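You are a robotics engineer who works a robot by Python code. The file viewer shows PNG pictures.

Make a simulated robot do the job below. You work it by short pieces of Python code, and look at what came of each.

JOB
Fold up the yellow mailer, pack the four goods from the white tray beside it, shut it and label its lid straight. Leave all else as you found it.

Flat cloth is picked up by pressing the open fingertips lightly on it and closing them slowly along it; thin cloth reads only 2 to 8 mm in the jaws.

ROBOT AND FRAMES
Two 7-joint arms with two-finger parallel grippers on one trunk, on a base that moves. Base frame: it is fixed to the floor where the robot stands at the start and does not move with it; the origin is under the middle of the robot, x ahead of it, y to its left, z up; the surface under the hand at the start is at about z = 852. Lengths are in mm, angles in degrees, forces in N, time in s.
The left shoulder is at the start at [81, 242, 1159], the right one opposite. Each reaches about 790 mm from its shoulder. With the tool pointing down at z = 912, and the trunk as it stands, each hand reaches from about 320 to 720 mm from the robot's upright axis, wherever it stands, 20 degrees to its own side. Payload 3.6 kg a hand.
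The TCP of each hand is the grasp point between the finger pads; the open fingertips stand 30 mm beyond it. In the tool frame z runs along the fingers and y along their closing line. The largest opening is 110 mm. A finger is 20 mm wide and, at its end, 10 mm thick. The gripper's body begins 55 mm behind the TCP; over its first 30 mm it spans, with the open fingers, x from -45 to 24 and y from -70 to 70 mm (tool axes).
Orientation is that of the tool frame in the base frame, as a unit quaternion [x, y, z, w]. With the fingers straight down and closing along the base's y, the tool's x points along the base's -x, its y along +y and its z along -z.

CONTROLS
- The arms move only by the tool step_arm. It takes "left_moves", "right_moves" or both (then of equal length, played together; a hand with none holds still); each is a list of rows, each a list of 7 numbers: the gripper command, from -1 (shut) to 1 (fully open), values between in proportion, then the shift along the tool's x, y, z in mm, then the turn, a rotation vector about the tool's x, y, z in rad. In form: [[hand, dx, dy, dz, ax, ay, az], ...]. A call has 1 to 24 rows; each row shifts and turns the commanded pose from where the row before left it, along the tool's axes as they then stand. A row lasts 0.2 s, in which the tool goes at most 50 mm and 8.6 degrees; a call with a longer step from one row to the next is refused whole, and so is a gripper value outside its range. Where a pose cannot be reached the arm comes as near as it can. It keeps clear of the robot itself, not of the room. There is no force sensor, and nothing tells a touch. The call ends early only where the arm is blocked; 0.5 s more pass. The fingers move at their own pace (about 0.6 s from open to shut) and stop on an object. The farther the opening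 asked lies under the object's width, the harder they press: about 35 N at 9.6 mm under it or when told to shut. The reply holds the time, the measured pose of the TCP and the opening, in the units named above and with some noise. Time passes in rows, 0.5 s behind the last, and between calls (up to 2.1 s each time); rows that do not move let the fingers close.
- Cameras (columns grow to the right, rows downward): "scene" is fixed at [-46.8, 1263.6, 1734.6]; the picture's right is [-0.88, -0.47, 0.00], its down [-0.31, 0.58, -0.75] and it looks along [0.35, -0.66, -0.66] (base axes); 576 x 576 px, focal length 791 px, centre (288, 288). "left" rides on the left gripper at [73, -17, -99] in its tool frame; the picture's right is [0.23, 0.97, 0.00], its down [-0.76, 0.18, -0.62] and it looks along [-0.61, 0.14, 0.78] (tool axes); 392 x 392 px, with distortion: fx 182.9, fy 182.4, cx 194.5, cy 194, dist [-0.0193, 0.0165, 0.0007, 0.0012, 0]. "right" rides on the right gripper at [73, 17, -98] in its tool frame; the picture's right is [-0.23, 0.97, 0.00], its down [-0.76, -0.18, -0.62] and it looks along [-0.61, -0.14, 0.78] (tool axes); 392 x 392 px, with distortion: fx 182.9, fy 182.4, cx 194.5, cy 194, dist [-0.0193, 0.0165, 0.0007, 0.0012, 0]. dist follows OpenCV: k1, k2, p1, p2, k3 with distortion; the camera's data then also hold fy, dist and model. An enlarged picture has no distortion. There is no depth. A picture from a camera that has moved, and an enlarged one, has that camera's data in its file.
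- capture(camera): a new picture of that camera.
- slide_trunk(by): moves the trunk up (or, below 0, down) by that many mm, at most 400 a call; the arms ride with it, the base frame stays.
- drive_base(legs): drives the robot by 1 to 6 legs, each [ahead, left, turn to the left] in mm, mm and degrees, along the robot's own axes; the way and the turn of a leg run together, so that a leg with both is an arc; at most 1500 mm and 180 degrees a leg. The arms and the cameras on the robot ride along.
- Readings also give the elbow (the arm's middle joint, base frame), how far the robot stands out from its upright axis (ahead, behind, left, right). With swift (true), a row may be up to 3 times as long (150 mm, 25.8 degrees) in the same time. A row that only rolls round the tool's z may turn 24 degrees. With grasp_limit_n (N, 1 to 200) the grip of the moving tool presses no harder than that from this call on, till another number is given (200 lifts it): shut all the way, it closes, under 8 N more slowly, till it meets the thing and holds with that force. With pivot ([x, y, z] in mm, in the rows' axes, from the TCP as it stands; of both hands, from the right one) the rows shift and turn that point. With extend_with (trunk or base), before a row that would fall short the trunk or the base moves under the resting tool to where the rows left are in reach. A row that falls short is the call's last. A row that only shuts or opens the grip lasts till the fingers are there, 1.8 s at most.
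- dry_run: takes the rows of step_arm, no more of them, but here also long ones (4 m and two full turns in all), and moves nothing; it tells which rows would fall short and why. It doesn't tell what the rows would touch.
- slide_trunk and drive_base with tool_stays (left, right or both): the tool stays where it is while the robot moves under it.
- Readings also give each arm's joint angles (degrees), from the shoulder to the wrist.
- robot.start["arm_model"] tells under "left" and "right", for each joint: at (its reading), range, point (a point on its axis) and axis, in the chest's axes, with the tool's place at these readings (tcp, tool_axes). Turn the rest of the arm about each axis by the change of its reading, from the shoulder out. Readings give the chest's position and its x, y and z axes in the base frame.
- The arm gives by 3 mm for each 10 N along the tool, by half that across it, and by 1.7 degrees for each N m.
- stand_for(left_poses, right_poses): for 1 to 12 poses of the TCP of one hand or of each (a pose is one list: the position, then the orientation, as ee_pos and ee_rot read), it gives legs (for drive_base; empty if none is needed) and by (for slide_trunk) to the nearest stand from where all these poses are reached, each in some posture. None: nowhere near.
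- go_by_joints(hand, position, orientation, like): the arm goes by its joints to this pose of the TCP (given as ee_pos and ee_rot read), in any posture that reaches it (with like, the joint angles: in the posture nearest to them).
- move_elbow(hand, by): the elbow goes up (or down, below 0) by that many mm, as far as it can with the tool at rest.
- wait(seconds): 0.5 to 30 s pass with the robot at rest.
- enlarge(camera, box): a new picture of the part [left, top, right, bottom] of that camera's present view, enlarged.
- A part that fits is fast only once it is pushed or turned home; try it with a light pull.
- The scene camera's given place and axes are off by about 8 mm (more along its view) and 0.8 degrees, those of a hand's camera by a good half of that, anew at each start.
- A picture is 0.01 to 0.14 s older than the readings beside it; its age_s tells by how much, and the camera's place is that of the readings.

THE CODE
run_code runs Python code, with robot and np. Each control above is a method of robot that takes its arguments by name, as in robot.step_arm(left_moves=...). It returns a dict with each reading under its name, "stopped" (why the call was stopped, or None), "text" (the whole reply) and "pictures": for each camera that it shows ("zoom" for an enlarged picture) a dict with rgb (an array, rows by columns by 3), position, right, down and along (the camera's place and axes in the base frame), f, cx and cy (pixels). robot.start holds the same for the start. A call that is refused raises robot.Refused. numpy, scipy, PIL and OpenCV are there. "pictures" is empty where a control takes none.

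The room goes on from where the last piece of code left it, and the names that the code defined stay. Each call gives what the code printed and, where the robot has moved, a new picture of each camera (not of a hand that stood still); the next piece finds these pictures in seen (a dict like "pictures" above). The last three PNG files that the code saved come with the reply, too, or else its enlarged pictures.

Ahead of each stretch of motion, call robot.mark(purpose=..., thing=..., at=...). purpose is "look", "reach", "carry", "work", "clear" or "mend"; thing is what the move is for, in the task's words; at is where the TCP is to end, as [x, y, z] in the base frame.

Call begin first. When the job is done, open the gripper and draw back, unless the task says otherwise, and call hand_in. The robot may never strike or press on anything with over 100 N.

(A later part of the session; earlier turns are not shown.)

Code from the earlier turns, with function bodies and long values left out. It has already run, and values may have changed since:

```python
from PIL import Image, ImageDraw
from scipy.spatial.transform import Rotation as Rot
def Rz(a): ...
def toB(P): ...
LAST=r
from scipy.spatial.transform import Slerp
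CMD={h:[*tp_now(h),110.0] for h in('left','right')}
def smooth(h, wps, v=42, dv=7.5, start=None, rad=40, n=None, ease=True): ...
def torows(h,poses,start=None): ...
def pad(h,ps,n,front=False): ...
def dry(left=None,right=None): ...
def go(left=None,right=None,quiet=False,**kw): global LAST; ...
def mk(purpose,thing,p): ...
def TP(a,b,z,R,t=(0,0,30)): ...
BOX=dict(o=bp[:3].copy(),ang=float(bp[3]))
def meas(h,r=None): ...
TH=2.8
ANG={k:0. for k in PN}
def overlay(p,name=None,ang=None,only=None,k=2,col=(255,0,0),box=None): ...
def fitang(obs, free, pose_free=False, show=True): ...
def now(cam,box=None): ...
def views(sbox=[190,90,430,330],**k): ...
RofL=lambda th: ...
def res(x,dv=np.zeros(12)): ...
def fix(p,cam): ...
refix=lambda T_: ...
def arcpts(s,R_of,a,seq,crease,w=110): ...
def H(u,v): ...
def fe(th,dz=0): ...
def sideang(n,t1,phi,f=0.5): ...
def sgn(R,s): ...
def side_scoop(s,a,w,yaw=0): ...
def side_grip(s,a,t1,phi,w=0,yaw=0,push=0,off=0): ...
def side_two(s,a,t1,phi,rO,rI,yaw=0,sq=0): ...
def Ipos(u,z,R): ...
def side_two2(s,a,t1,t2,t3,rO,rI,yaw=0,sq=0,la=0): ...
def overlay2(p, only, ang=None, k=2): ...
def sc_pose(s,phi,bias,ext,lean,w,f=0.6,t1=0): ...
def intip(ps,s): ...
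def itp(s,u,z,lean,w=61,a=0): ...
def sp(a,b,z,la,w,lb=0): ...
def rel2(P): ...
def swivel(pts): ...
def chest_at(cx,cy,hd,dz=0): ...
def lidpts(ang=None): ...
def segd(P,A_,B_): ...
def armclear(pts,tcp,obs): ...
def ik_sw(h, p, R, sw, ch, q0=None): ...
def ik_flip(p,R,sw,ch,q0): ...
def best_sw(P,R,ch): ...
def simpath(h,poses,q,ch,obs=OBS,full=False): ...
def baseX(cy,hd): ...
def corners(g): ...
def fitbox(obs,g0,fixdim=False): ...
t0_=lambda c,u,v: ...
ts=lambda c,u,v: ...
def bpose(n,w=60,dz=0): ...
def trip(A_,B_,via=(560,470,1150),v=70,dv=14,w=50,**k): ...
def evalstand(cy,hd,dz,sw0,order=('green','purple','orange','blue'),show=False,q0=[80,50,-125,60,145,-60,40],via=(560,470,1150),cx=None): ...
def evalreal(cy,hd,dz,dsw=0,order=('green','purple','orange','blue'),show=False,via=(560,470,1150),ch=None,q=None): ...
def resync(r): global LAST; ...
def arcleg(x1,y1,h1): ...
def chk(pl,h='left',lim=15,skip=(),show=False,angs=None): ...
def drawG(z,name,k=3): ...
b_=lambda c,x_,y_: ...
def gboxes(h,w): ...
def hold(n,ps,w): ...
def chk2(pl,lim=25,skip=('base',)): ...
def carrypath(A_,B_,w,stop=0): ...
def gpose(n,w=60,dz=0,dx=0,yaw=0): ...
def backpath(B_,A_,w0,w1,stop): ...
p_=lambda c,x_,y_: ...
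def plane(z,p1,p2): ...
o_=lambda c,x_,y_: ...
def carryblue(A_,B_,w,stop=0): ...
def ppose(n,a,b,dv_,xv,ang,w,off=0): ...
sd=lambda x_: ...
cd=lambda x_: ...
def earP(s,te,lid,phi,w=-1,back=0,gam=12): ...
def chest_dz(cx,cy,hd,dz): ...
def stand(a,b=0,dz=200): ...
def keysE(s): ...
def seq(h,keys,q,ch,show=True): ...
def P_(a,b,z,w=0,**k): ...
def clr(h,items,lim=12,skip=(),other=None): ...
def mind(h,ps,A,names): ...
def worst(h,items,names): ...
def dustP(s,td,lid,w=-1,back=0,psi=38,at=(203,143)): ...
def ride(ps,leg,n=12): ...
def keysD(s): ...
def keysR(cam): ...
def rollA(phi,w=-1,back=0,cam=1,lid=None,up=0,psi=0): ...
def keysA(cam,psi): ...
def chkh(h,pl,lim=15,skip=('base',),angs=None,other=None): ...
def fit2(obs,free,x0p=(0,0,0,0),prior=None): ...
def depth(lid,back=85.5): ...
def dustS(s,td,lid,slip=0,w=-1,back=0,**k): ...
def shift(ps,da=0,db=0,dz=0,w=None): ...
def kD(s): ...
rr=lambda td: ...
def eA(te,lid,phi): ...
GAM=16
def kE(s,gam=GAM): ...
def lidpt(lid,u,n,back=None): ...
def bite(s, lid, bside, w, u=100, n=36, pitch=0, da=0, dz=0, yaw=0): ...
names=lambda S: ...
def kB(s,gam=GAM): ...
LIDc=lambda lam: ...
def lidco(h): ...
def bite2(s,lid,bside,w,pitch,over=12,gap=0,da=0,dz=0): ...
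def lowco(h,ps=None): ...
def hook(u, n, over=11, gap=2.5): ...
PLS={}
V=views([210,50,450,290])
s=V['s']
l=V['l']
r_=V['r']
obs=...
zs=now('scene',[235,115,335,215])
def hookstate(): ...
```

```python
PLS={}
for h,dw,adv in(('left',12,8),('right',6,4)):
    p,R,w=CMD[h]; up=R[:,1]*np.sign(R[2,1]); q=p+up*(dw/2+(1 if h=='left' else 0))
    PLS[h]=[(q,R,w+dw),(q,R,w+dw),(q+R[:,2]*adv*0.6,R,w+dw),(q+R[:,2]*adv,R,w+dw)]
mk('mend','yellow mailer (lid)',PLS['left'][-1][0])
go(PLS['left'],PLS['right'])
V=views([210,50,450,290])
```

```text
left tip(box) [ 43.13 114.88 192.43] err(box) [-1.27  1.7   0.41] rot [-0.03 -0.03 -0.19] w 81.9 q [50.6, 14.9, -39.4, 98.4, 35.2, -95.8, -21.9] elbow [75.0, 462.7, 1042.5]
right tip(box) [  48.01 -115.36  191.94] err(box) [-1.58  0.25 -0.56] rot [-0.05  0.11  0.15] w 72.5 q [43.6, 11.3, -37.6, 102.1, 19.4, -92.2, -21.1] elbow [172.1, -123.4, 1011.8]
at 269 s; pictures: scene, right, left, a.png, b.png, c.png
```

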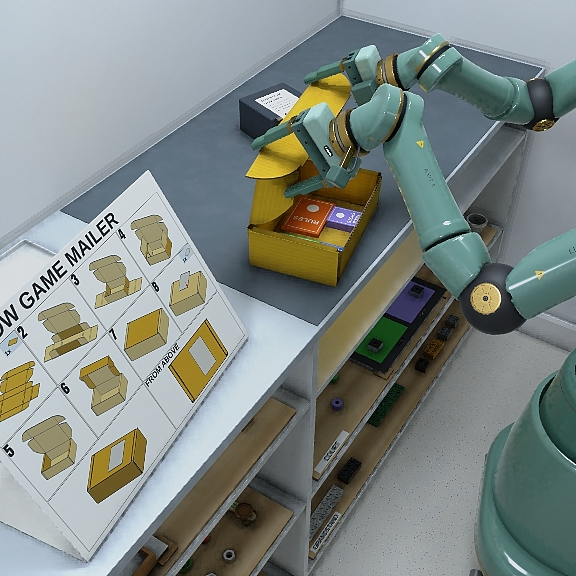

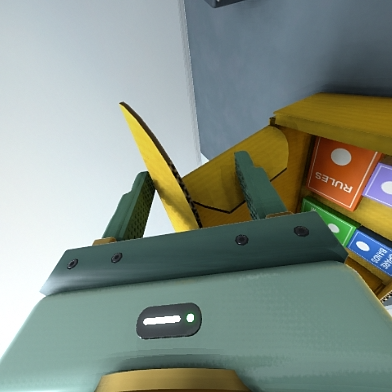

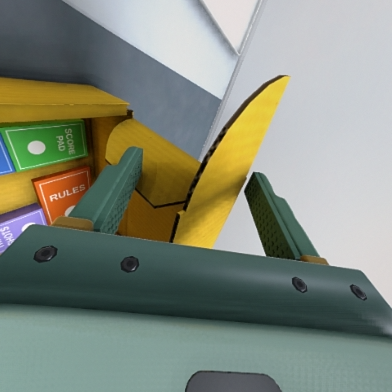

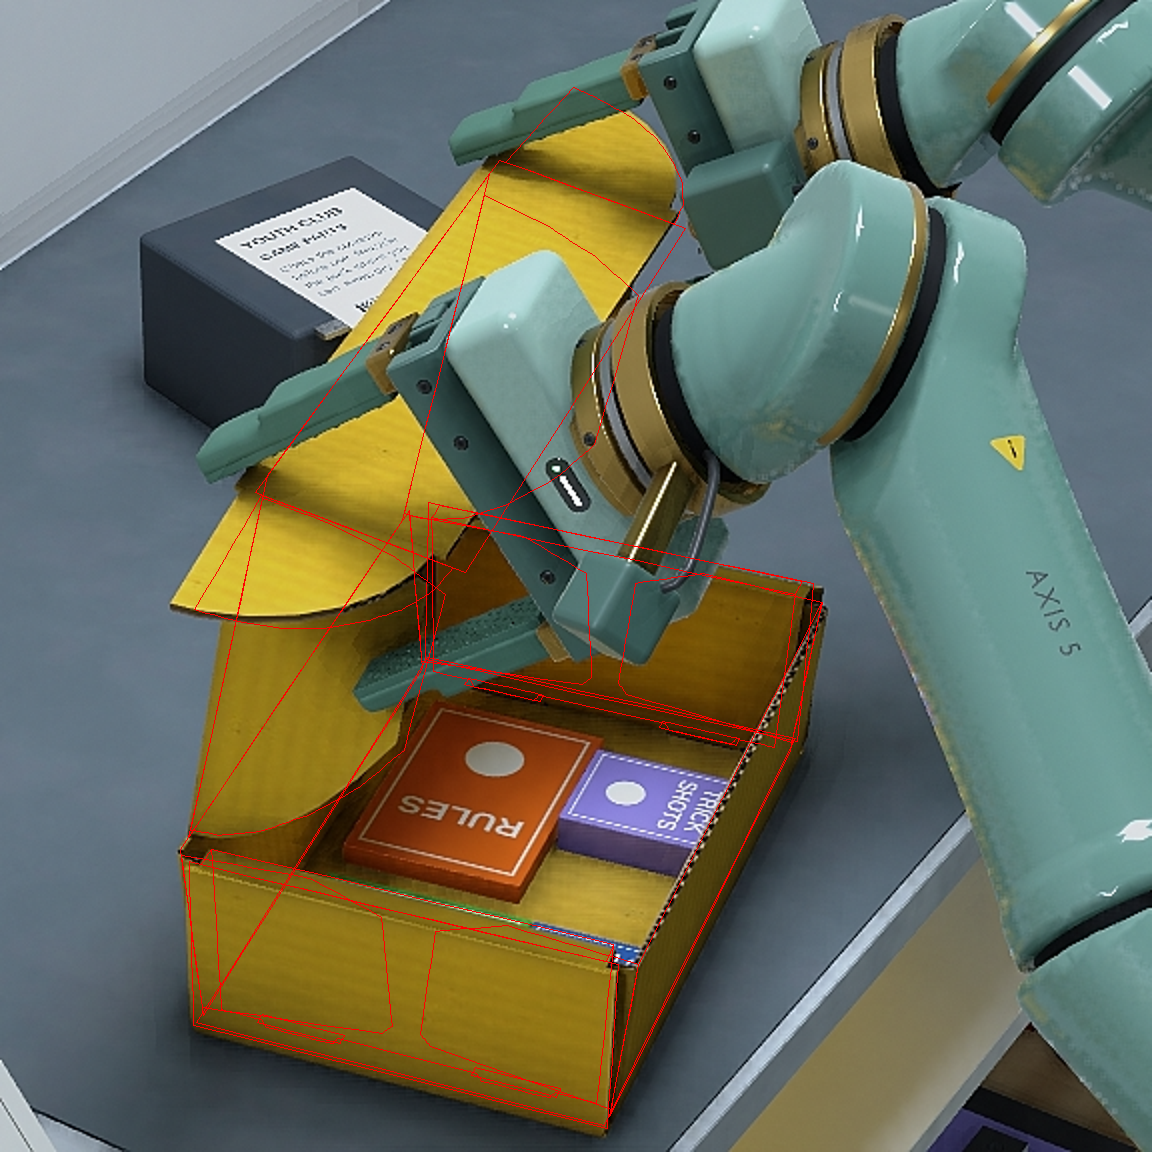

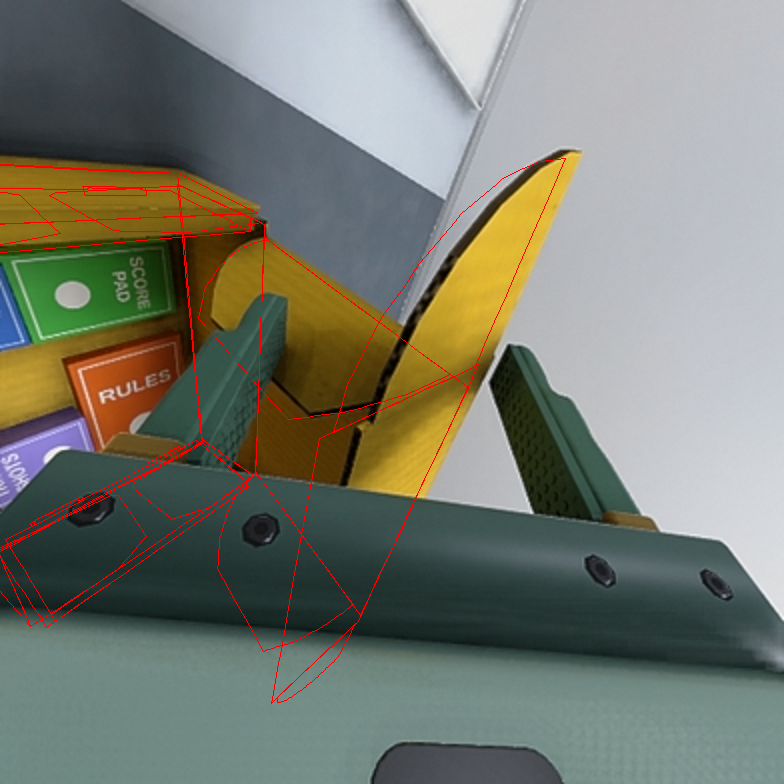

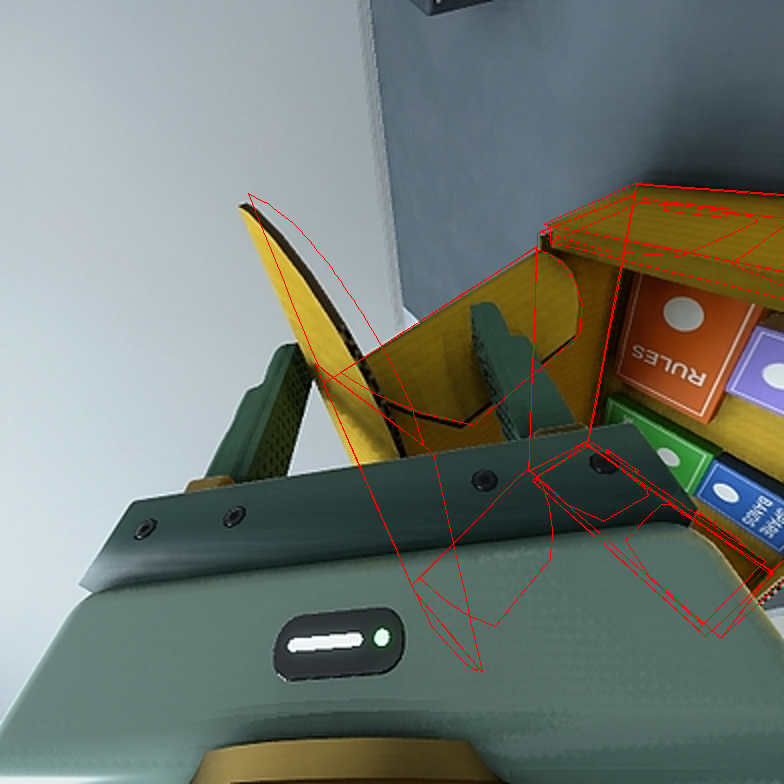

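```python
s=V['s']; l=V['l']; r_=V['r']
obs=[(s,'cherryL',(310.5,184.3),*H(170,607)),(s,'flap',(375.8,118.4),*H(443,565)),(s,'flap',(304,118.4,-TH),*H(237,488)),(s,'flap',(375.8,-118.4,-TH),*H(677,213)),
 (s,'outerL',(-77.2,121.6,-TH),*H(603,1134)),(s,'outerL',(-77.2,194.8,-TH),*H(614,971)),(s,'outerL',(77.2,194.8,-TH),*H(185,868)),(s,'outerL',(77.2,121.6,-TH),*H(194,1029)),
 (s,'outerR',(-77.2,-194.8),*H(822,589)),(s,'front',(-146.3,-115.3),*H(825,609)),
 (s,'dustL',(215,172,-TH),*H(395,741)),(s,'back',(148.7,115.3),*H(182,853)),
 (l,'cherryL',(310.5,184.3),*H(578,152)),(l,'outerL',(77.2,194.8,-TH),*H(259,208)),(l,'outerL',(77.2,121.6,-TH),*H(177,172)),(l,'dustL',(281,172),*H(309,415)),(l,'dustL',(215,172),*H(212,317)),
 (r_,'cherryR',(310.5,-184.3),*H(241,206)),(r_,'outerR',(77.2,-194.8,-TH),*H(543,225)),(r_,'outerR',(77.2,-121.6,-TH),*H(633,186)),(r_,'dustR',(281,-172),*H(462,425)),(r_,'dustR',(215,-172),*H(575,337))]
fitang(obs,['back','lid','flap','dustL','dustR','front'],True); hookstate()
overlay(s,'a.png'); overlay(now('left',[190,120,310,240]),'b.png'); overlay(now('right',[100,120,220,240]),'c.png')
```

```text
{'back': np.float64(84.8), 'lid': np.float64(14.2), 'flap': np.float64(89.3), 'dustL': np.float64(96.9), 'dustR': np.float64(90.7), 'front': np.float64(84.4), 'da': np.float64(-0.7), 'db': np.float64(2.1), 'dth': np.float64(-0.4)} max res 2.3 {'o': array([441.98, 236.12, 855.3 ]), 'ang': np.float64(7.927860285032941)}
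left over 5.6 gap 4.6 yaw 1.7 pitch -35.0 low u,n,b [ 93.2  52.1 102.3]
right over 7.1 gap 2.0 yaw 2.1 pitch -27.6 low u,n,b [ 91.6  38.4 107.8]
at 269 s; pictures: a.png, b.png, c.png
```

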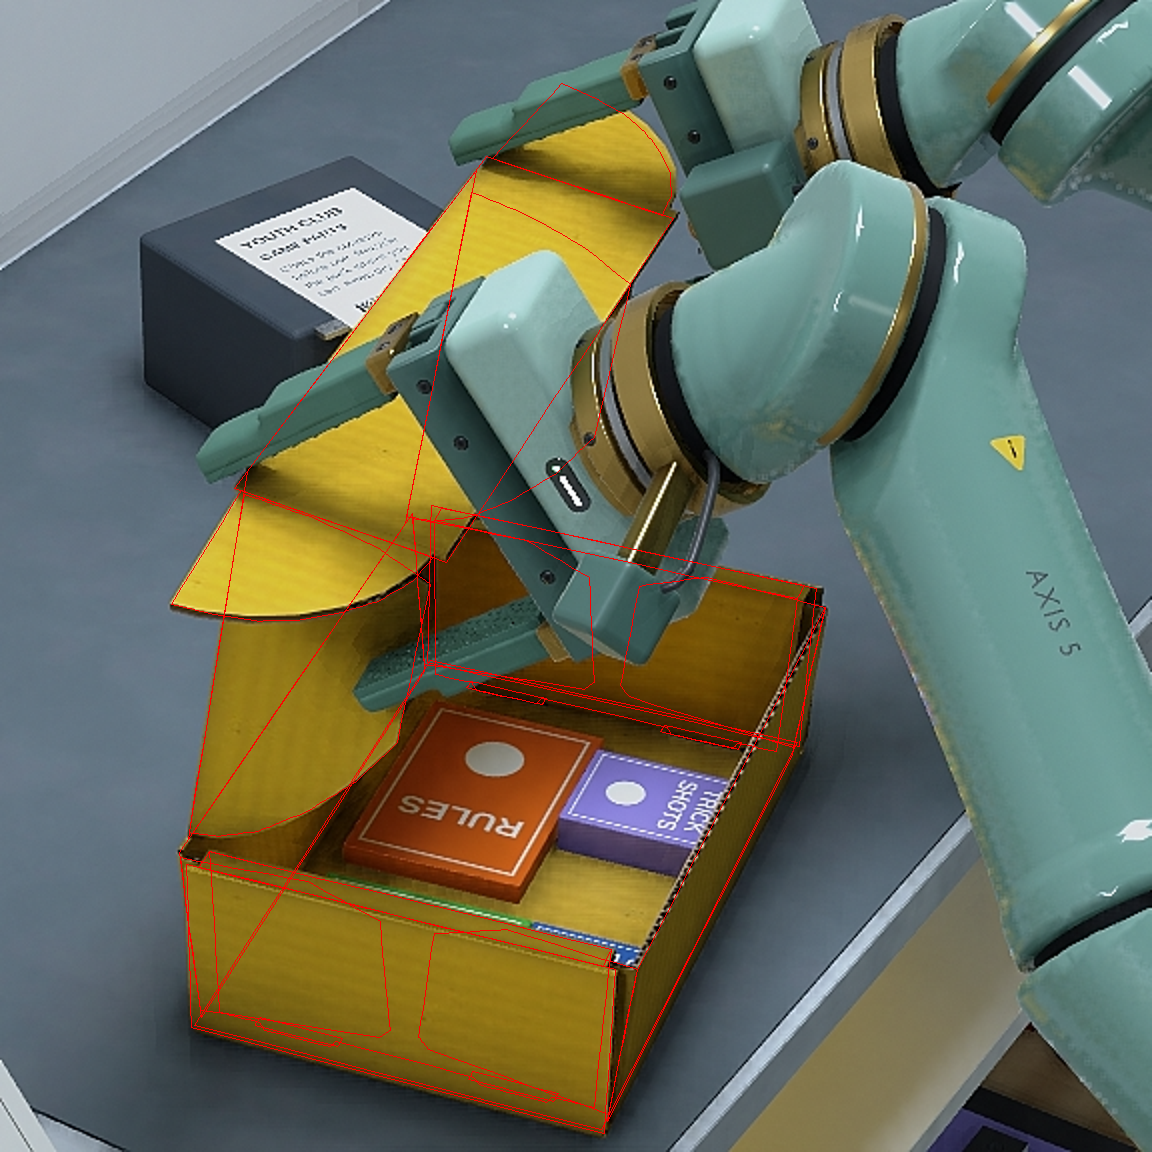

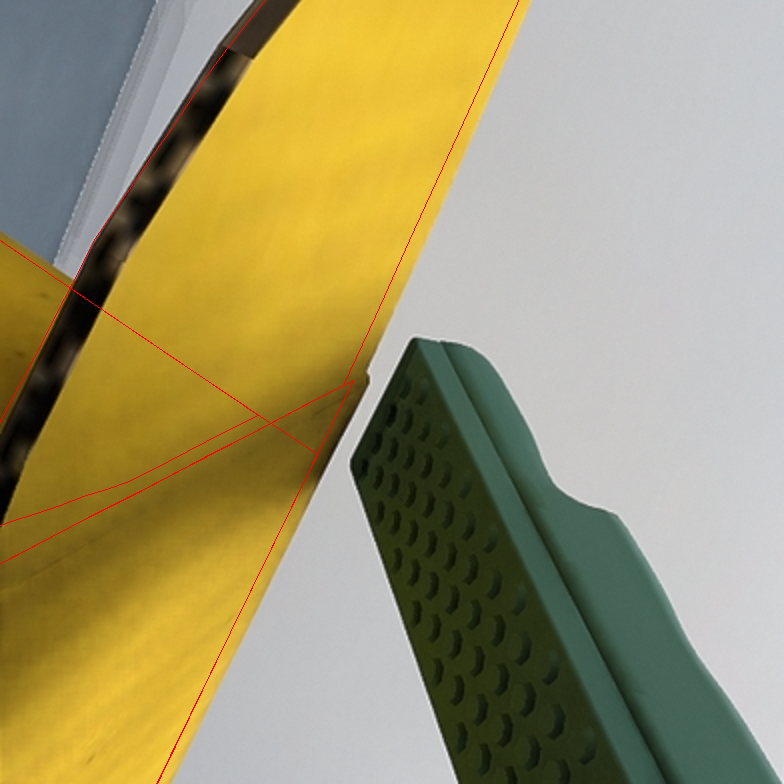

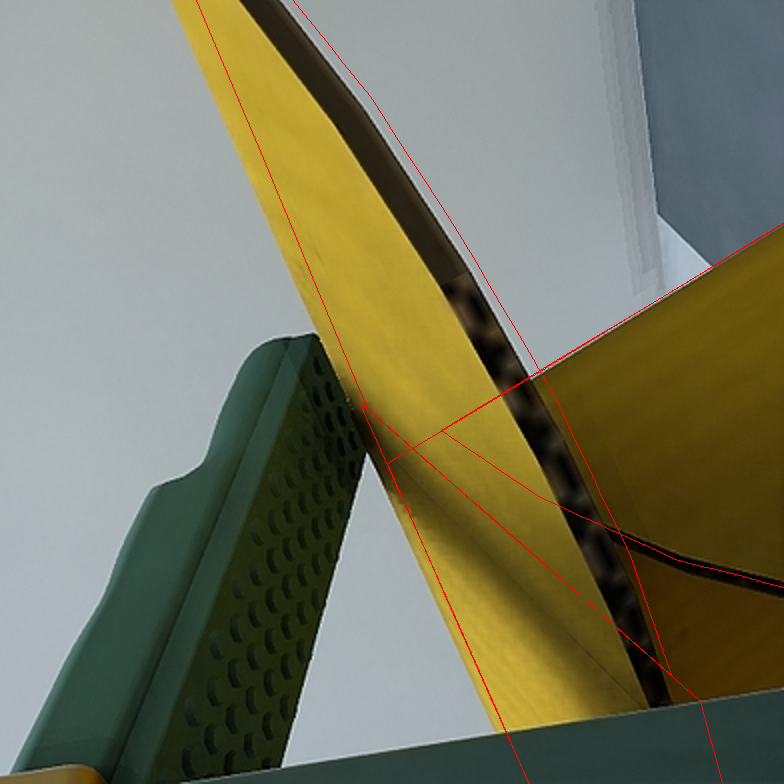

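```python
ERR={h:(meas(h)[0]-CMD[h][0]) for h in('left','right')}; print({h:(e@Rz(BOX['ang'])).round(1) for h,e in ERR.items()})
def hk(h,th,over,gap,rel,bs,w,yaw=0):
    s_=1 if h=='left' else -1; q=bite2(s_,th+90-ANG['back'],bs,w,th-rel,over=over,gap=gap); R=Rz(yaw)@q[1]; tip=q[0]+q[1]@[0,0,30]
    return (tip-R@[0,0,30]-ERR[h],R,w)
WL,WR=CMD['left'][2],CMD['right'][2]
TH1=[(10,8.5,1.5),(13,10,0.3),(17,11,0),(22,11.5,0),(26.5,12,0),(30,12,0)]
PLS={'left':[hk('left',t,o,g,44+0.1*i,103,WL,yaw=1.7*(1-min(1,(i+1)/4))) for i,(t,o,g) in enumerate(TH1)],
     'right':[hk('right',t,o,min(g,0.7),37+0.8*i,106.8 if i==0 else 105.5,WR,yaw=2.1*(1-min(1,(i+1)/4))) for i,(t,o,g) in enumerate(TH1)]}
angs=[dict(lid=t+90-ANG['back']) for t,_,_ in TH1]
for h in PLS: chkh(h,PLS[h],lim=8,angs=angs,skip=('base','dustL','dustR'),other=PLS['right' if h=='left' else 'left']); print(np.round(torows(h,PLS[h]),2)[:2])
if dry(PLS['left'],PLS['right']):
    mk('mend','yellow mailer (lid with dust flaps)',PLS['left'][-1][0])
    go(PLS['left'],PLS['right']); ANG['lid']=30+90-ANG['back']
    V=views([210,60,450,300])
```

```text
{'left': array([-1.3,  1.7,  0.4]), 'right': array([-1.6,  0.2, -0.6])}
left rows 6 ik err 0.2 board 209 margins [103.  39. 100.  36. 130.  71. 150.] min|j6| 70.0 end q [ 37.  24. -47. 108.   0. -70. -14.] elbow [-399.  313.  144.]
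left close: {('lid', 'tip+'): (-0.1, 5), ('flap', 'tip+'): (-0.1, 5), ('cherryL', 'tip+'): (1.5, 5), ('flap', 'shank+'): (5.5, 5), ('cherryL', 'shank+'): (5.5, 5), ('lid', 'shank+'): (7.4, 5)}
[[ 0.49  0.16 -5.48  1.56 -0.02 -0.01  0.01]
 [ 0.49  0.31 -7.96 -2.18 -0.05 -0.01  0.  ]]
right rows 6 ik err 0.1 board 390 margins [100.  34. 100.  37. 146.  73. 151.] min|j6| 78.0 end q [ 34.  17. -47. 107. -10. -78.  -8.] elbow [-361. -344.  126.]
right close: {('lid', 'tip-'): (0.9, 5), ('flap', 'tip-'): (0.9, 5), ('cherryR', 'tip-'): (2.3, 5), ('flap', 'shank-'): (5.8, 5), ('cherryR', 'shank-'): (5.9, 5), ('lid', 'shank-'): (7.4, 5)}
[[ 0.32 -0.6   3.36 -0.44  0.01  0.01  0.  ]
 [ 0.32 -1.7   6.19 -3.48  0.04  0.01  0.  ]]
dry 6 every row is in reach
left tip(box) [  6.32 112.17 164.86] err(box) [-1.75  0.69  1.07] rot [ 0.27 -0.35  0.26] w 81.8 q [36.5, 23.6, -47.4, 108.0, 0.0, -70.6, -13.7] elbow [3.7, 486.9, 1001.4]
right tip(box) [   9.18 -115.38  169.61] err(box) [-2.56  0.51  0.22] rot [-0.09 -0.13 -0.27] w 72.6 q [33.7, 17.0, -48.1, 107.6, -10.5, -79.5, -6.8] elbow [133.2, -156.9, 981.2]
at 271 s; pictures: scene, right, left, a.png, b.png, c.png
```

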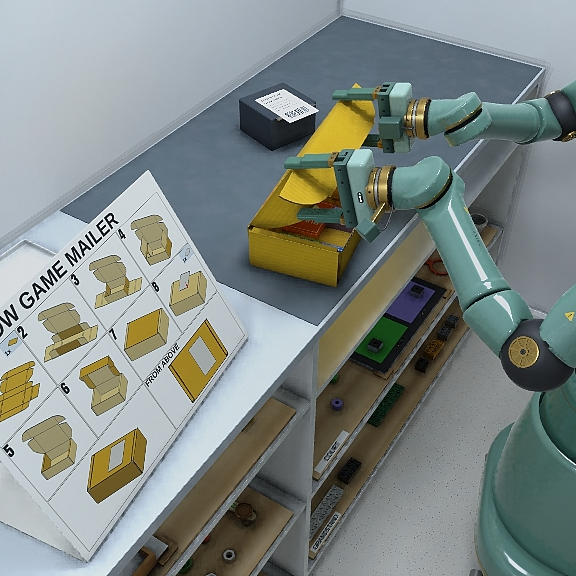

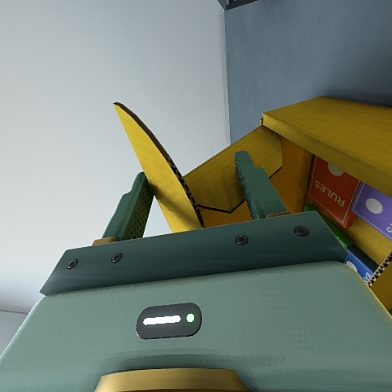

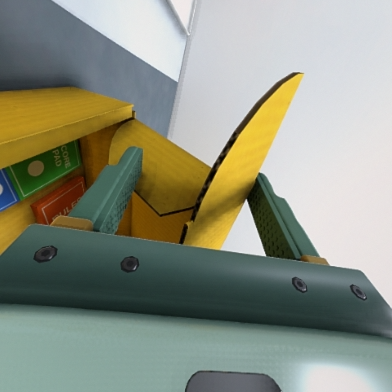

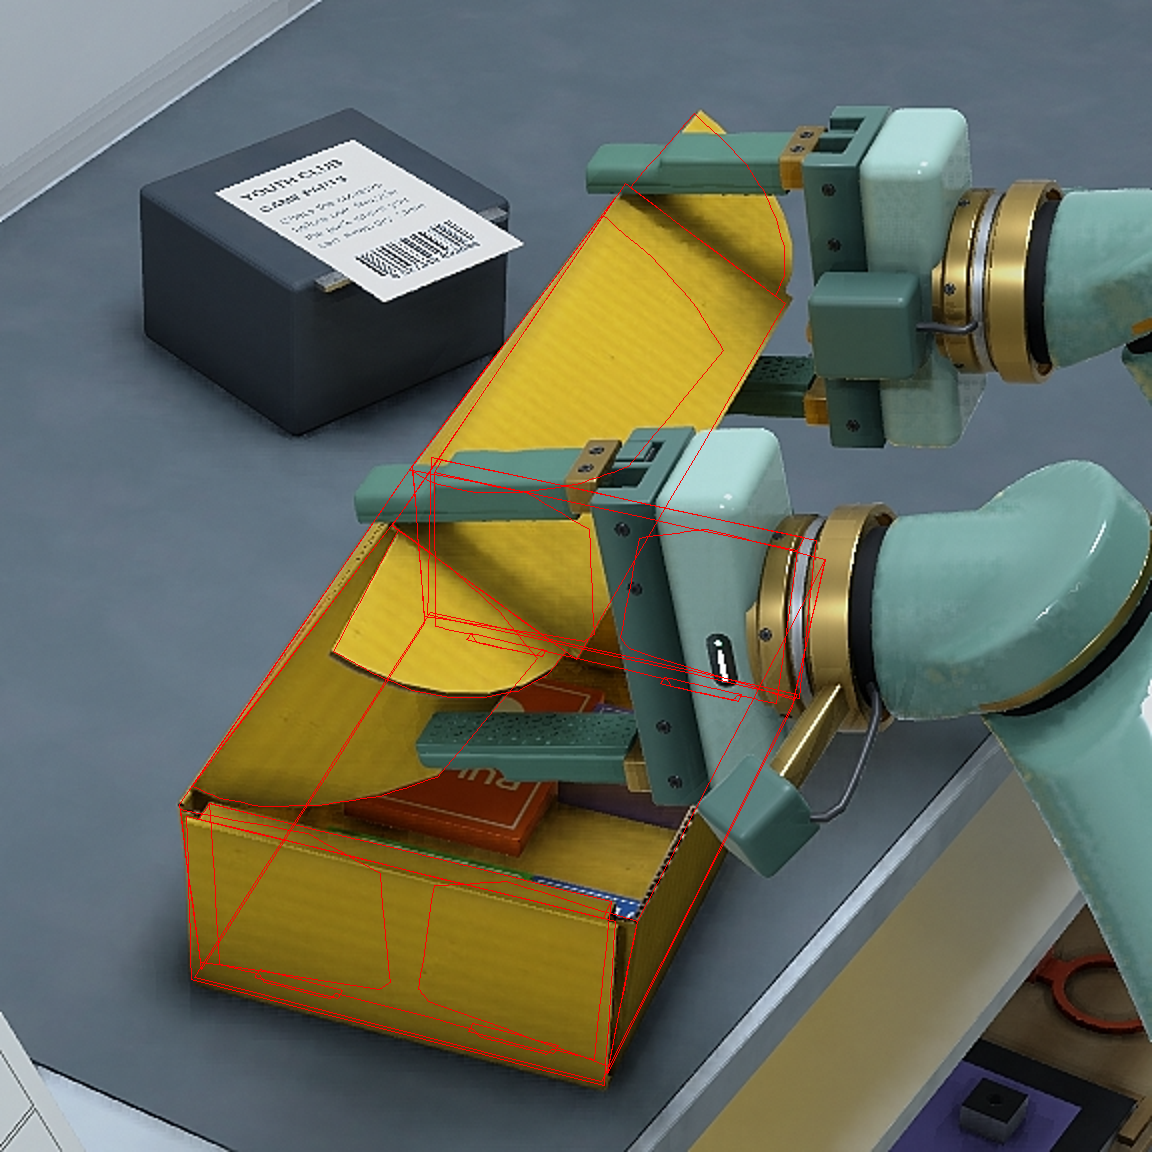

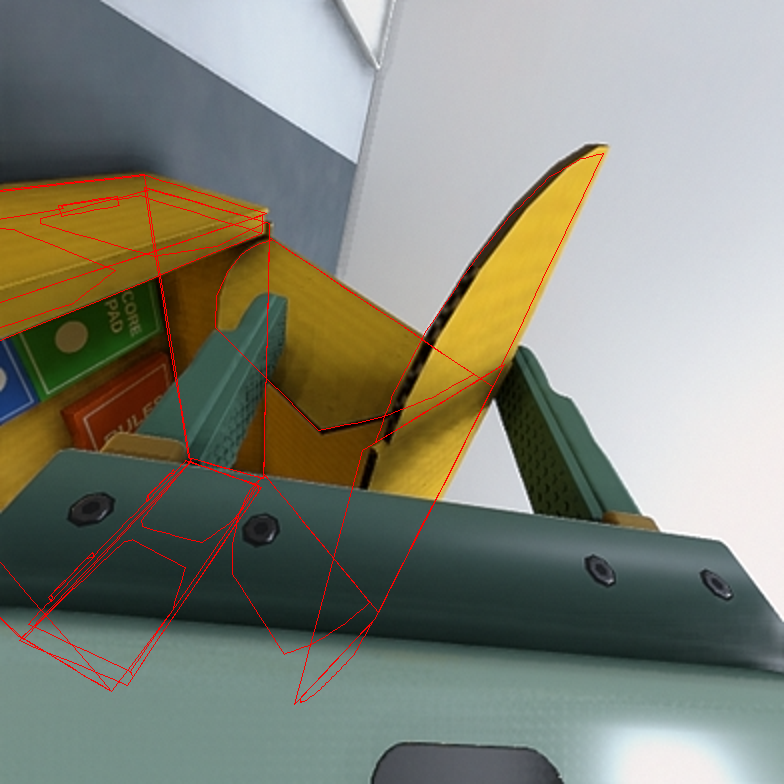

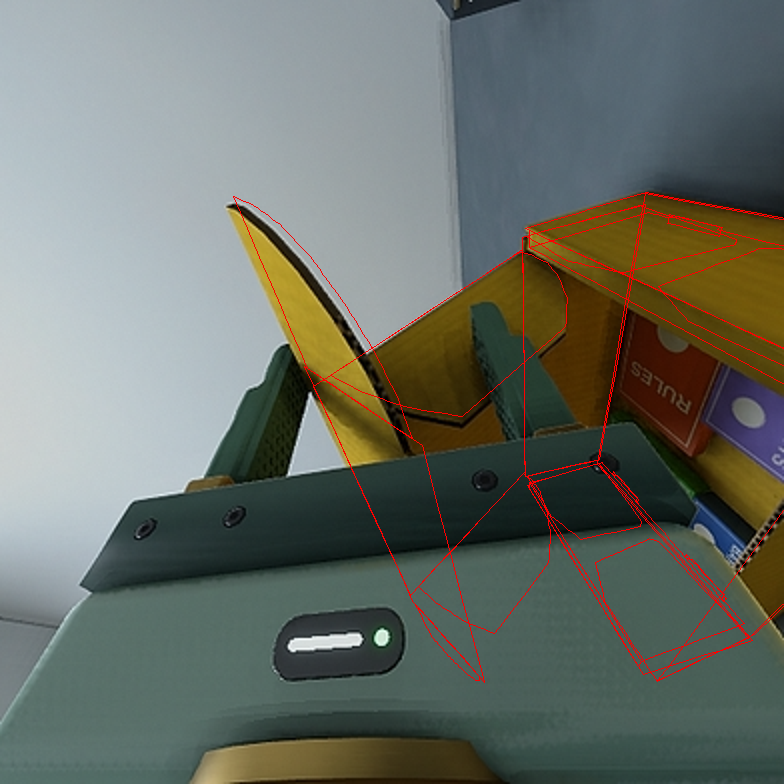

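```python
TH2=[(33,12,0),(37.5,12.5,0),(41.5,13,0),(44.5,13,0),(46,13,0)]
PLS={'left':[hk('left',t,o,g,44.5+0.3*(i+1),103.5,WL) for i,(t,o,g) in enumerate(TH2)],
     'right':[hk('right',t,o,g,41+1.0*(i+1),105,WR) for i,(t,o,g) in enumerate(TH2)]}
angs=[dict(lid=t+90-ANG['back']) for t,_,_ in TH2]
for h in PLS: chkh(h,PLS[h],lim=14,angs=angs,skip=('base','dustL','dustR','lid','cherryL','cherryR'),other=PLS['right' if h=='left' else 'left'])
if dry(PLS['left'],PLS['right']):
    mk('mend','yellow mailer (lid with dust flaps)',PLS['left'][-1][0])
    go(PLS['left'],PLS['right']); ANG['lid']=46+90-ANG['back']
    V=views([220,70,460,310])
```

```text
left rows 5 ik err 0.0 board 220 margins [ 94.  47.  97.  36. 129.  97. 161.] min|j6| 56.0 end q [ 28.  24. -50. 104. -35. -56.   4.] elbow [-441.  314.  122.]
left close: {('flap', 'tip+'): (-0.4, 4), ('flap', 'shank+'): (4.8, 4), ('fearL', 'shank-'): (10.7, 4), ('outerL', 'shank-'): (9.5, 4), ('outerL', 'clamp-'): (10.5, 4), ('stripL', 'shank-'): (9.5, 4), ('innerL', 'shank-'): (9.5, 4), ('front', 'shank-'): (12.8, 4), ('front', 'clamp-'): (11.9, 4), ('fearL', 'clamp-'): (11.8, 4), ('stripL', 'clamp-'): (13.4, 4), ('innerL', 'clamp-'): (13.5, 4)}
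right rows 5 ik err 0.1 board 397 margins [ 94.  41.  93.  37. 130.  87. 164.] min|j6| 72.0 end q [ 28.  20. -54. 104. -34. -72.   8.] elbow [-388. -359.  115.]
right close: {('flap', 'tip-'): (0.6, 4), ('flap', 'shank-'): (5.2, 2)}
dry 5 every row is in reach
left tip(box) [-16.95 112.43 138.77] err(box) [-2.21  0.62 -0.05] rot [-0.02 -0.15  0.02] w 82.3 q [27.2, 24.6, -49.8, 103.9, -35.5, -56.0, 3.9] elbow [-39.2, 486.8, 977.0]
right tip(box) [ -16.74 -115.44  144.43] err(box) [-2.31 -0.1   0.1 ] rot [-0.02  0.08 -0.18] w 72.5 q [28.0, 19.5, -53.8, 104.5, -33.8, -72.4, 7.3] elbow [104.4, -172.4, 968.1]
at 272 s; pictures: scene, right, left, a.png, b.png, c.png
```

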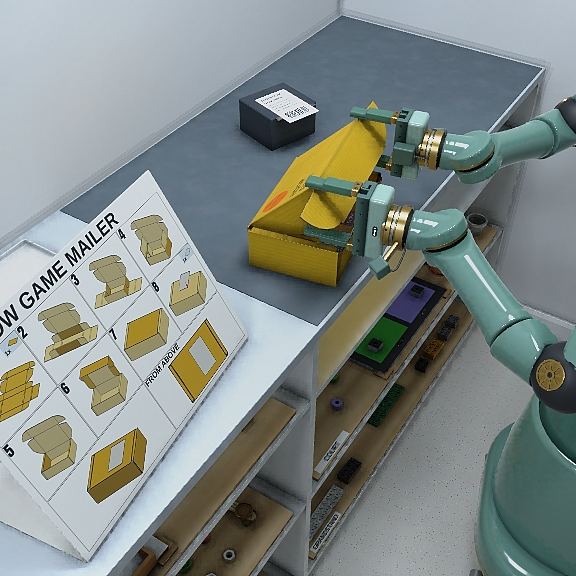

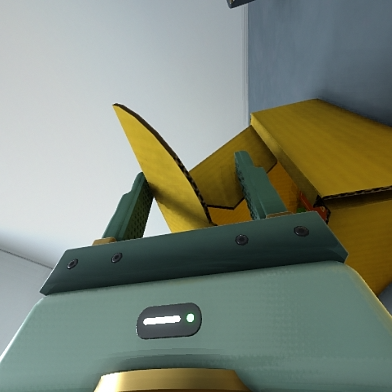

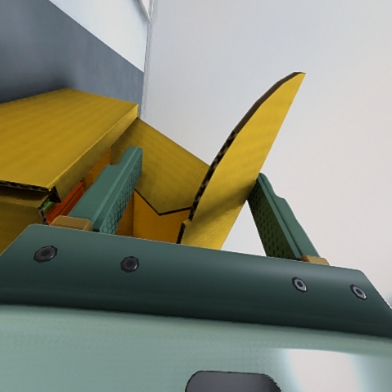

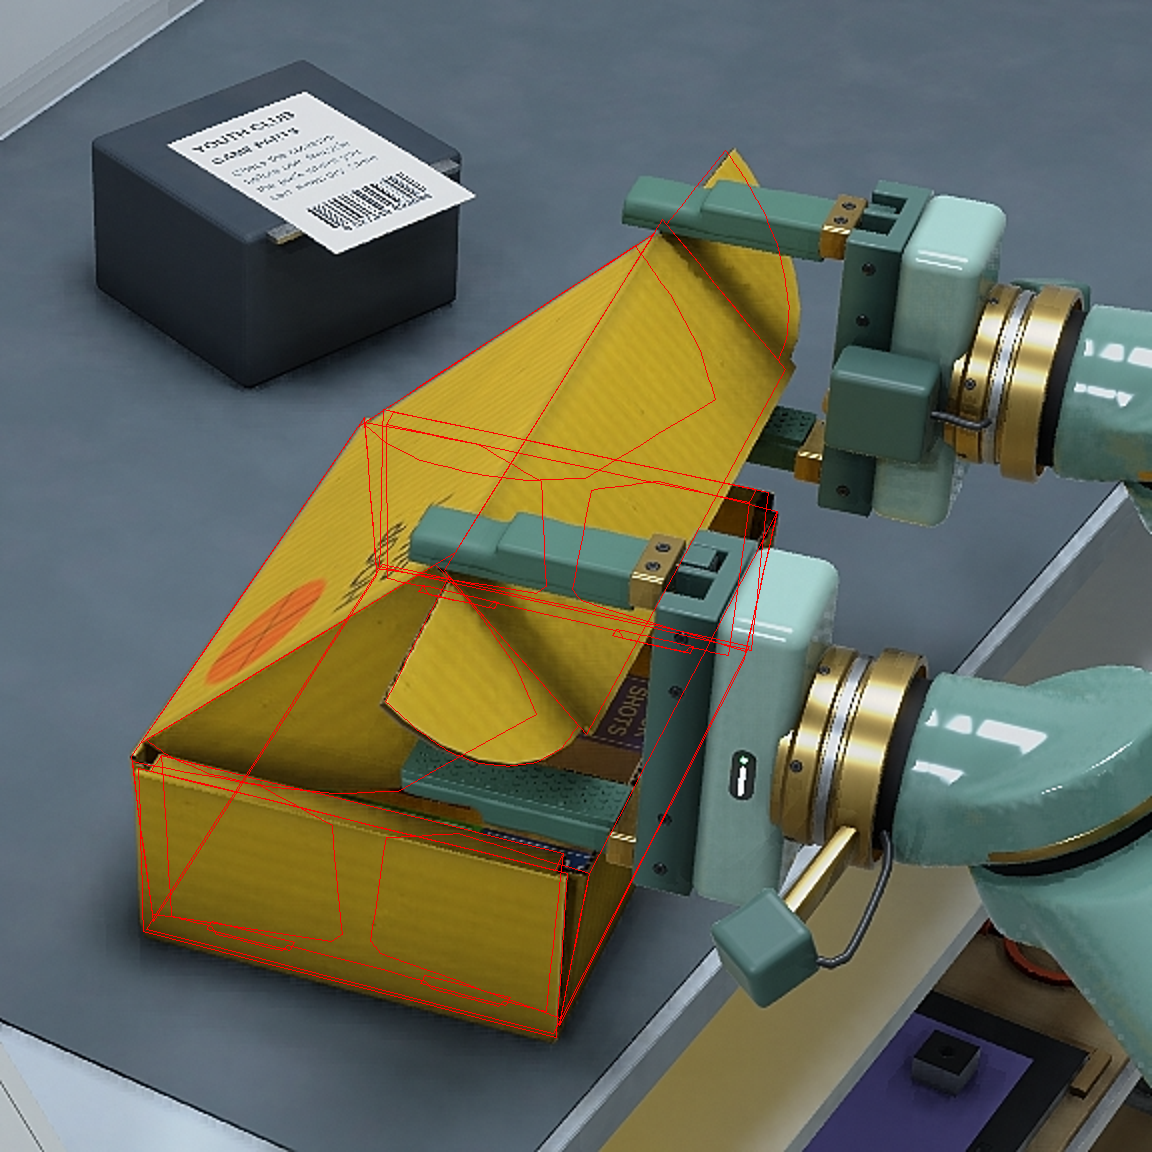

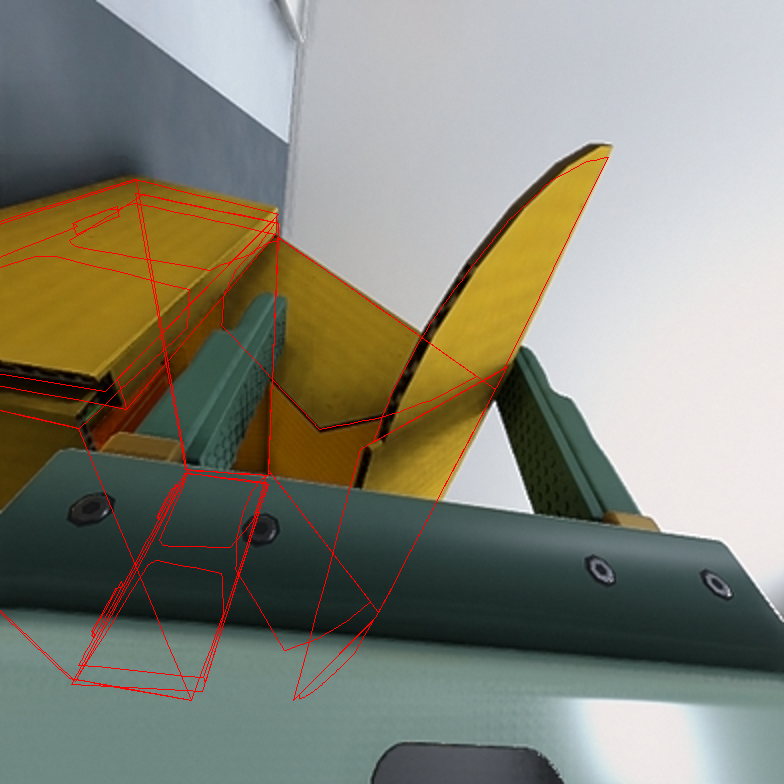

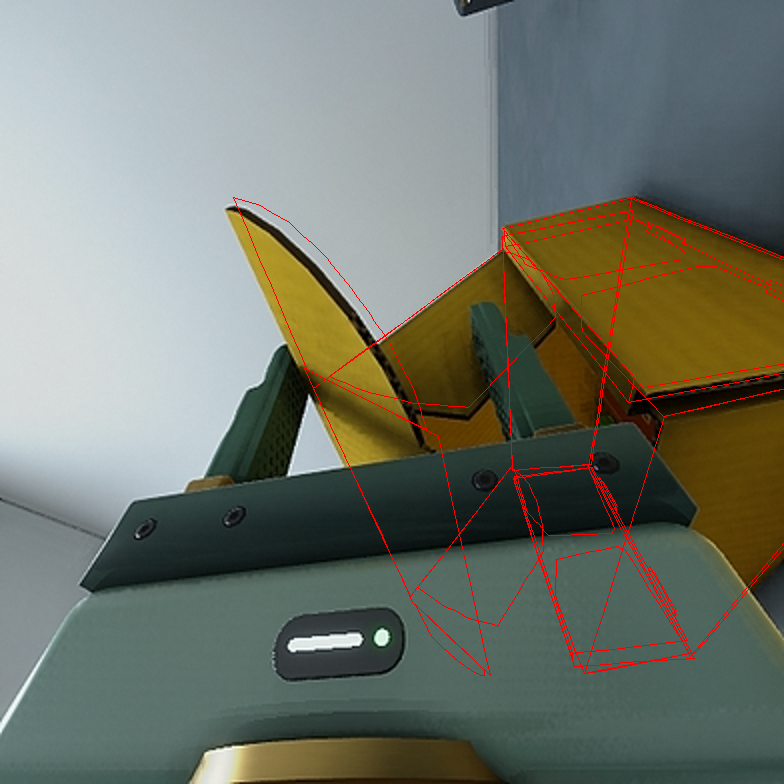

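```python
s=V['s']; l=V['l']; r_=V['r']
obs=[(s,'cherryL',(310.5,184.3),*H(382,704)),(s,'flap',(375.8,118.4),*H(591,738)),(s,'flap',(375.8,-118.4,-TH),*H(795,368)),(s,'cherryR',(310.5,-184.3,-TH),*H(733,149)),
 (s,'outerL',(-77.2,121.6,-TH),*H(555,1041)),(s,'outerL',(-77.2,194.8,-TH),*H(566,879)),(s,'outerL',(77.2,194.8,-TH),*H(137,772)),(s,'outerL',(77.2,121.6,-TH),*H(146,935)),
 (s,'outerR',(-77.2,-194.8),*H(772,494)),(s,'front',(-146.3,-115.3),*H(775,514)),(s,'back',(148.7,115.3),*H(134,757)),
 (l,'cherryL',(310.5,184.3),*H(610,147)),(l,'outerL',(77.2,194.8,-TH),*H(278,208)),(l,'outerL',(77.2,121.6,-TH),*H(134,177)),(l,'dustL',(281,172),*H(318,430)),(l,'outerL',(-77.2,194.8),*H(108,376)),(l,'front',(-146.3,115.3),*H(80,418)),
 (r_,'cherryR',(310.5,-184.3),*H(227,209)),(r_,'outerR',(77.2,-194.8,-TH),*H(503,228)),(r_,'outerR',(77.2,-121.6,-TH),*H(631,198)),(r_,'dustR',(281,-172),*H(467,417)),(r_,'outerR',(-77.2,-194.8),*H(642,397)),(r_,'front',(-146.3,-115.3),*H(660,420))]
fitang(obs,['back','lid','flap','dustL','dustR','front'],True); hookstate()
for phi in(70,74,78,82):
    for gam in(10,16):
        ps=earP(-1,0,ANG['lid'],phi,40,0,gam); print(phi,gam,{k:'%d%s'%v for k,v in worst('right',[(ps,{})],['front','outerR','bench','flap','cherryR']).items()})
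overlay(l,'b.png'); overlay(r_,'c.png')
```

```text
{'back': np.float64(85.4), 'lid': np.float64(50.5), 'flap': np.float64(88.3), 'dustL': np.float64(98.0), 'dustR': np.float64(91.3), 'front': np.float64(85.9), 'da': np.float64(-0.8), 'db': np.float64(1.3), 'dth': np.float64(-0.4)} max res 1.7 {'o': array([440.97, 237.31, 855.3 ]), 'ang': np.float64(7.556457494297421)}
left over 12.5 gap -0.7 yaw 0.4 pitch 0.1 low u,n,b [ 85.9  53.2 101. ]
right over 14.4 gap 0.1 yaw 0.2 pitch -0.1 low u,n,b [ 92.1  44.6 106.9]
70 10 {'front': '24body', 'outerR': '29body', 'bench': '41body', 'flap': '12shank+', 'cherryR': '-2shank+'}
70 16 {'front': '19body', 'outerR': '28body', 'bench': '41body', 'flap': '8shank+', 'cherryR': '-2shank+'}
74 10 {'front': '16body', 'outerR': '21body', 'bench': '31body', 'flap': '12shank+', 'cherryR': '2shank+'}
74 16 {'front': '12body', 'outerR': '20body', 'bench': '32body', 'flap': '8shank+', 'cherryR': '2shank+'}
78 10 {'front': '8body', 'outerR': '12body', 'bench': '23body', 'flap': '13shank+', 'cherryR': '7shank+'}
78 16 {'front': '4body', 'outerR': '11body', 'bench': '23body', 'flap': '10shank+', 'cherryR': '7shank+'}
82 10 {'front': '0body', 'outerR': '3body', 'bench': '15body', 'flap': '16shank+', 'cherryR': '11shank+'}
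82 16 {'front': '-3body', 'outerR': '3body', 'bench': '16body', 'flap': '13shank+', 'cherryR': '11shank+'}
at 272 s; pictures: b.png, c.png
```

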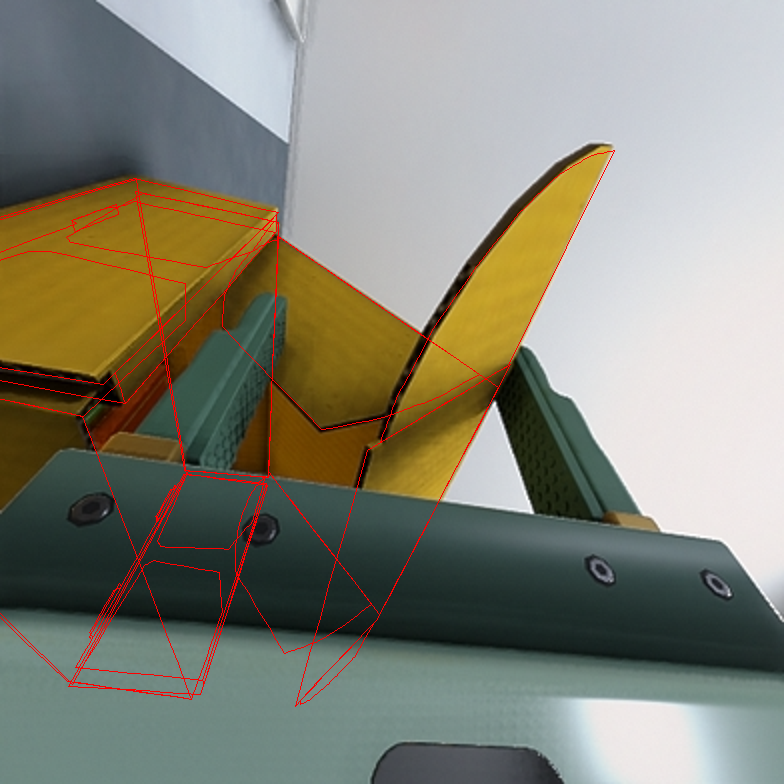

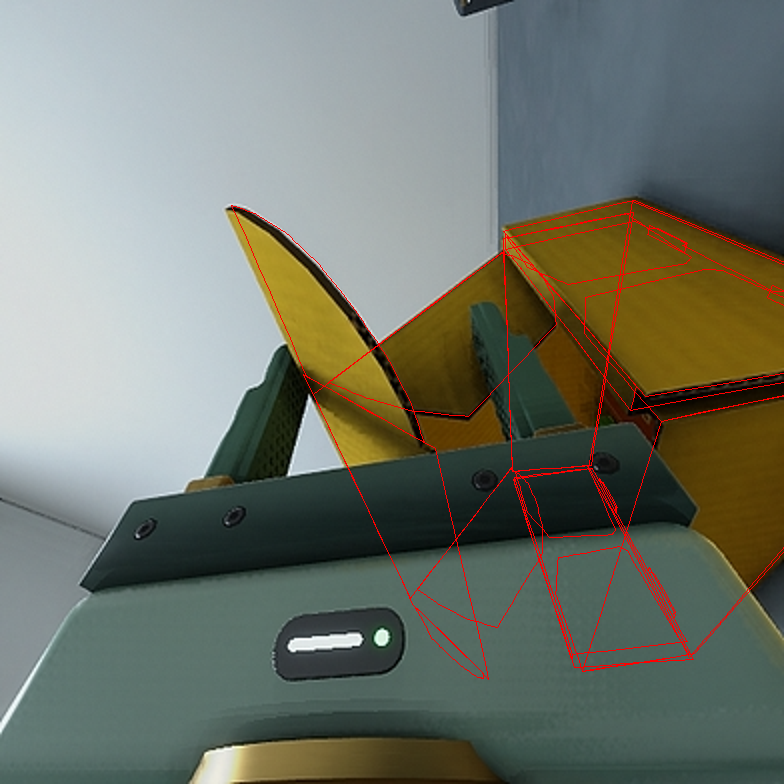

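```python
ERR={h:(meas(h)[0]-CMD[h][0]) for h in('left','right')}
def ce(h,ps): return (ps[0]-ERR[h],ps[1],ps[2])
LID0=ANG['lid']; PH0=72
pR,RR,wR=CMD['right']
w0=shift((pR,RR,wR),db=-9,dz=2.5,da=-3)
fin=ce('right',earP(-1,0,LID0,PH0,52,0,GAM))
sl=Slerp([0,1],Rot.from_matrix([RR,fin[1]])); Rm=sl([0.45]).as_matrix()[0]
tipm=toB(fin[0]+fin[1]@[0,0,30]); print('final tip',tipm)
w1=(TP(-46,-141,150,Rm),Rm,66)
plr=smooth('right',[w0,w1,fin],v=14,dv=6,rad=6)
plr=[(p,R,w) for (p,R,_),w in zip(plr,[wR]*2+[wR]*(len(plr)-6)+[68,62,56,52])]
pL,RL,wL=CMD['left']; pll=[shift((pL,RL,wL),db=4),shift((pL,RL,wL),db=7)]
print([ (i,{k:v for k,v in worst('right',[(p_,{})],['flap','cherryR','lid','front','outerR','dustR']).items() if v[0]<9}) for i,p_ in enumerate(plr)])
chkh('right',plr,lim=0,other=pad('left',pll,len(plr))); dry(pll,plr)
```

```text
final tip [ -61.64 -146.88  160.85]
[(0, {'flap': (2, 'tip-'), 'cherryR': (3, 'tip-'), 'lid': (5, 'tip-'), 'dustR': (5, 'tip+')}), (1, {'flap': (4, 'tip-'), 'cherryR': (5, 'tip-')}), (2, {}), (3, {}), (4, {}), (5, {}), (6, {}), (7, {'cherryR': (7, 'shank+')})]
right rows 8 ik err 0.1 board 395 margins [ 88.  34.  93.  39.  92.  73. 129.] min|j6| 72.0 end q [ 22.  11. -53.  88. -72. -91.  43.] elbow [-418. -319.   93.]
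right close: {}
dry 8 every row is in reach
at 272 s; pictures: scene
```

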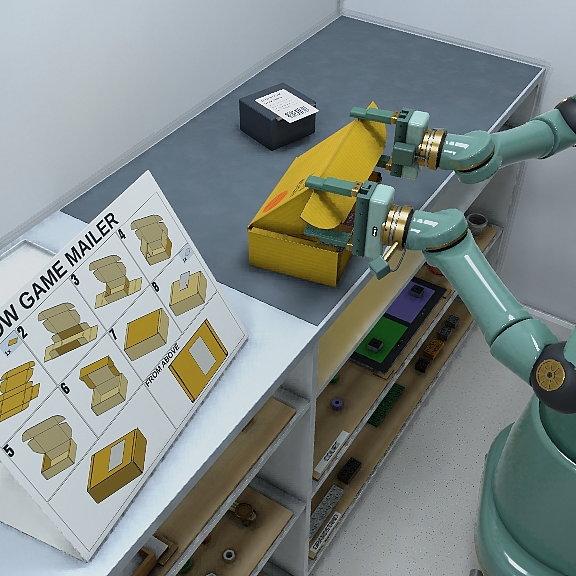

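```python
mk('reach','yellow mailer (right locking ear)',plr[-1][0])
go(pll,plr); ANG['dustL']=91; ANG['dustR']=88
V=views([220,70,460,310])
```

```text
left tip(box) [-16.7  117.62 140.05] err(box) [-2.07  0.3   1.31] rot [ 0.08  0.   -0.14] w 82.3 q [27.2, 25.6, -49.5, 104.4, -34.7, -55.5, 3.5] elbow [-40.7, 493.0, 979.5]
right tip(box) [ -64.21 -146.2   161.38] err(box) [-2.54  0.74  0.51] rot [ 0.04 -0.07 -0.11] w 52.0 q [21.3, 10.8, -53.3, 88.6, -72.2, -90.5, 42.9] elbow [68.4, -136.6, 948.2]
at 274 s; pictures: scene, right, left, a.png, b.png, c.png
```

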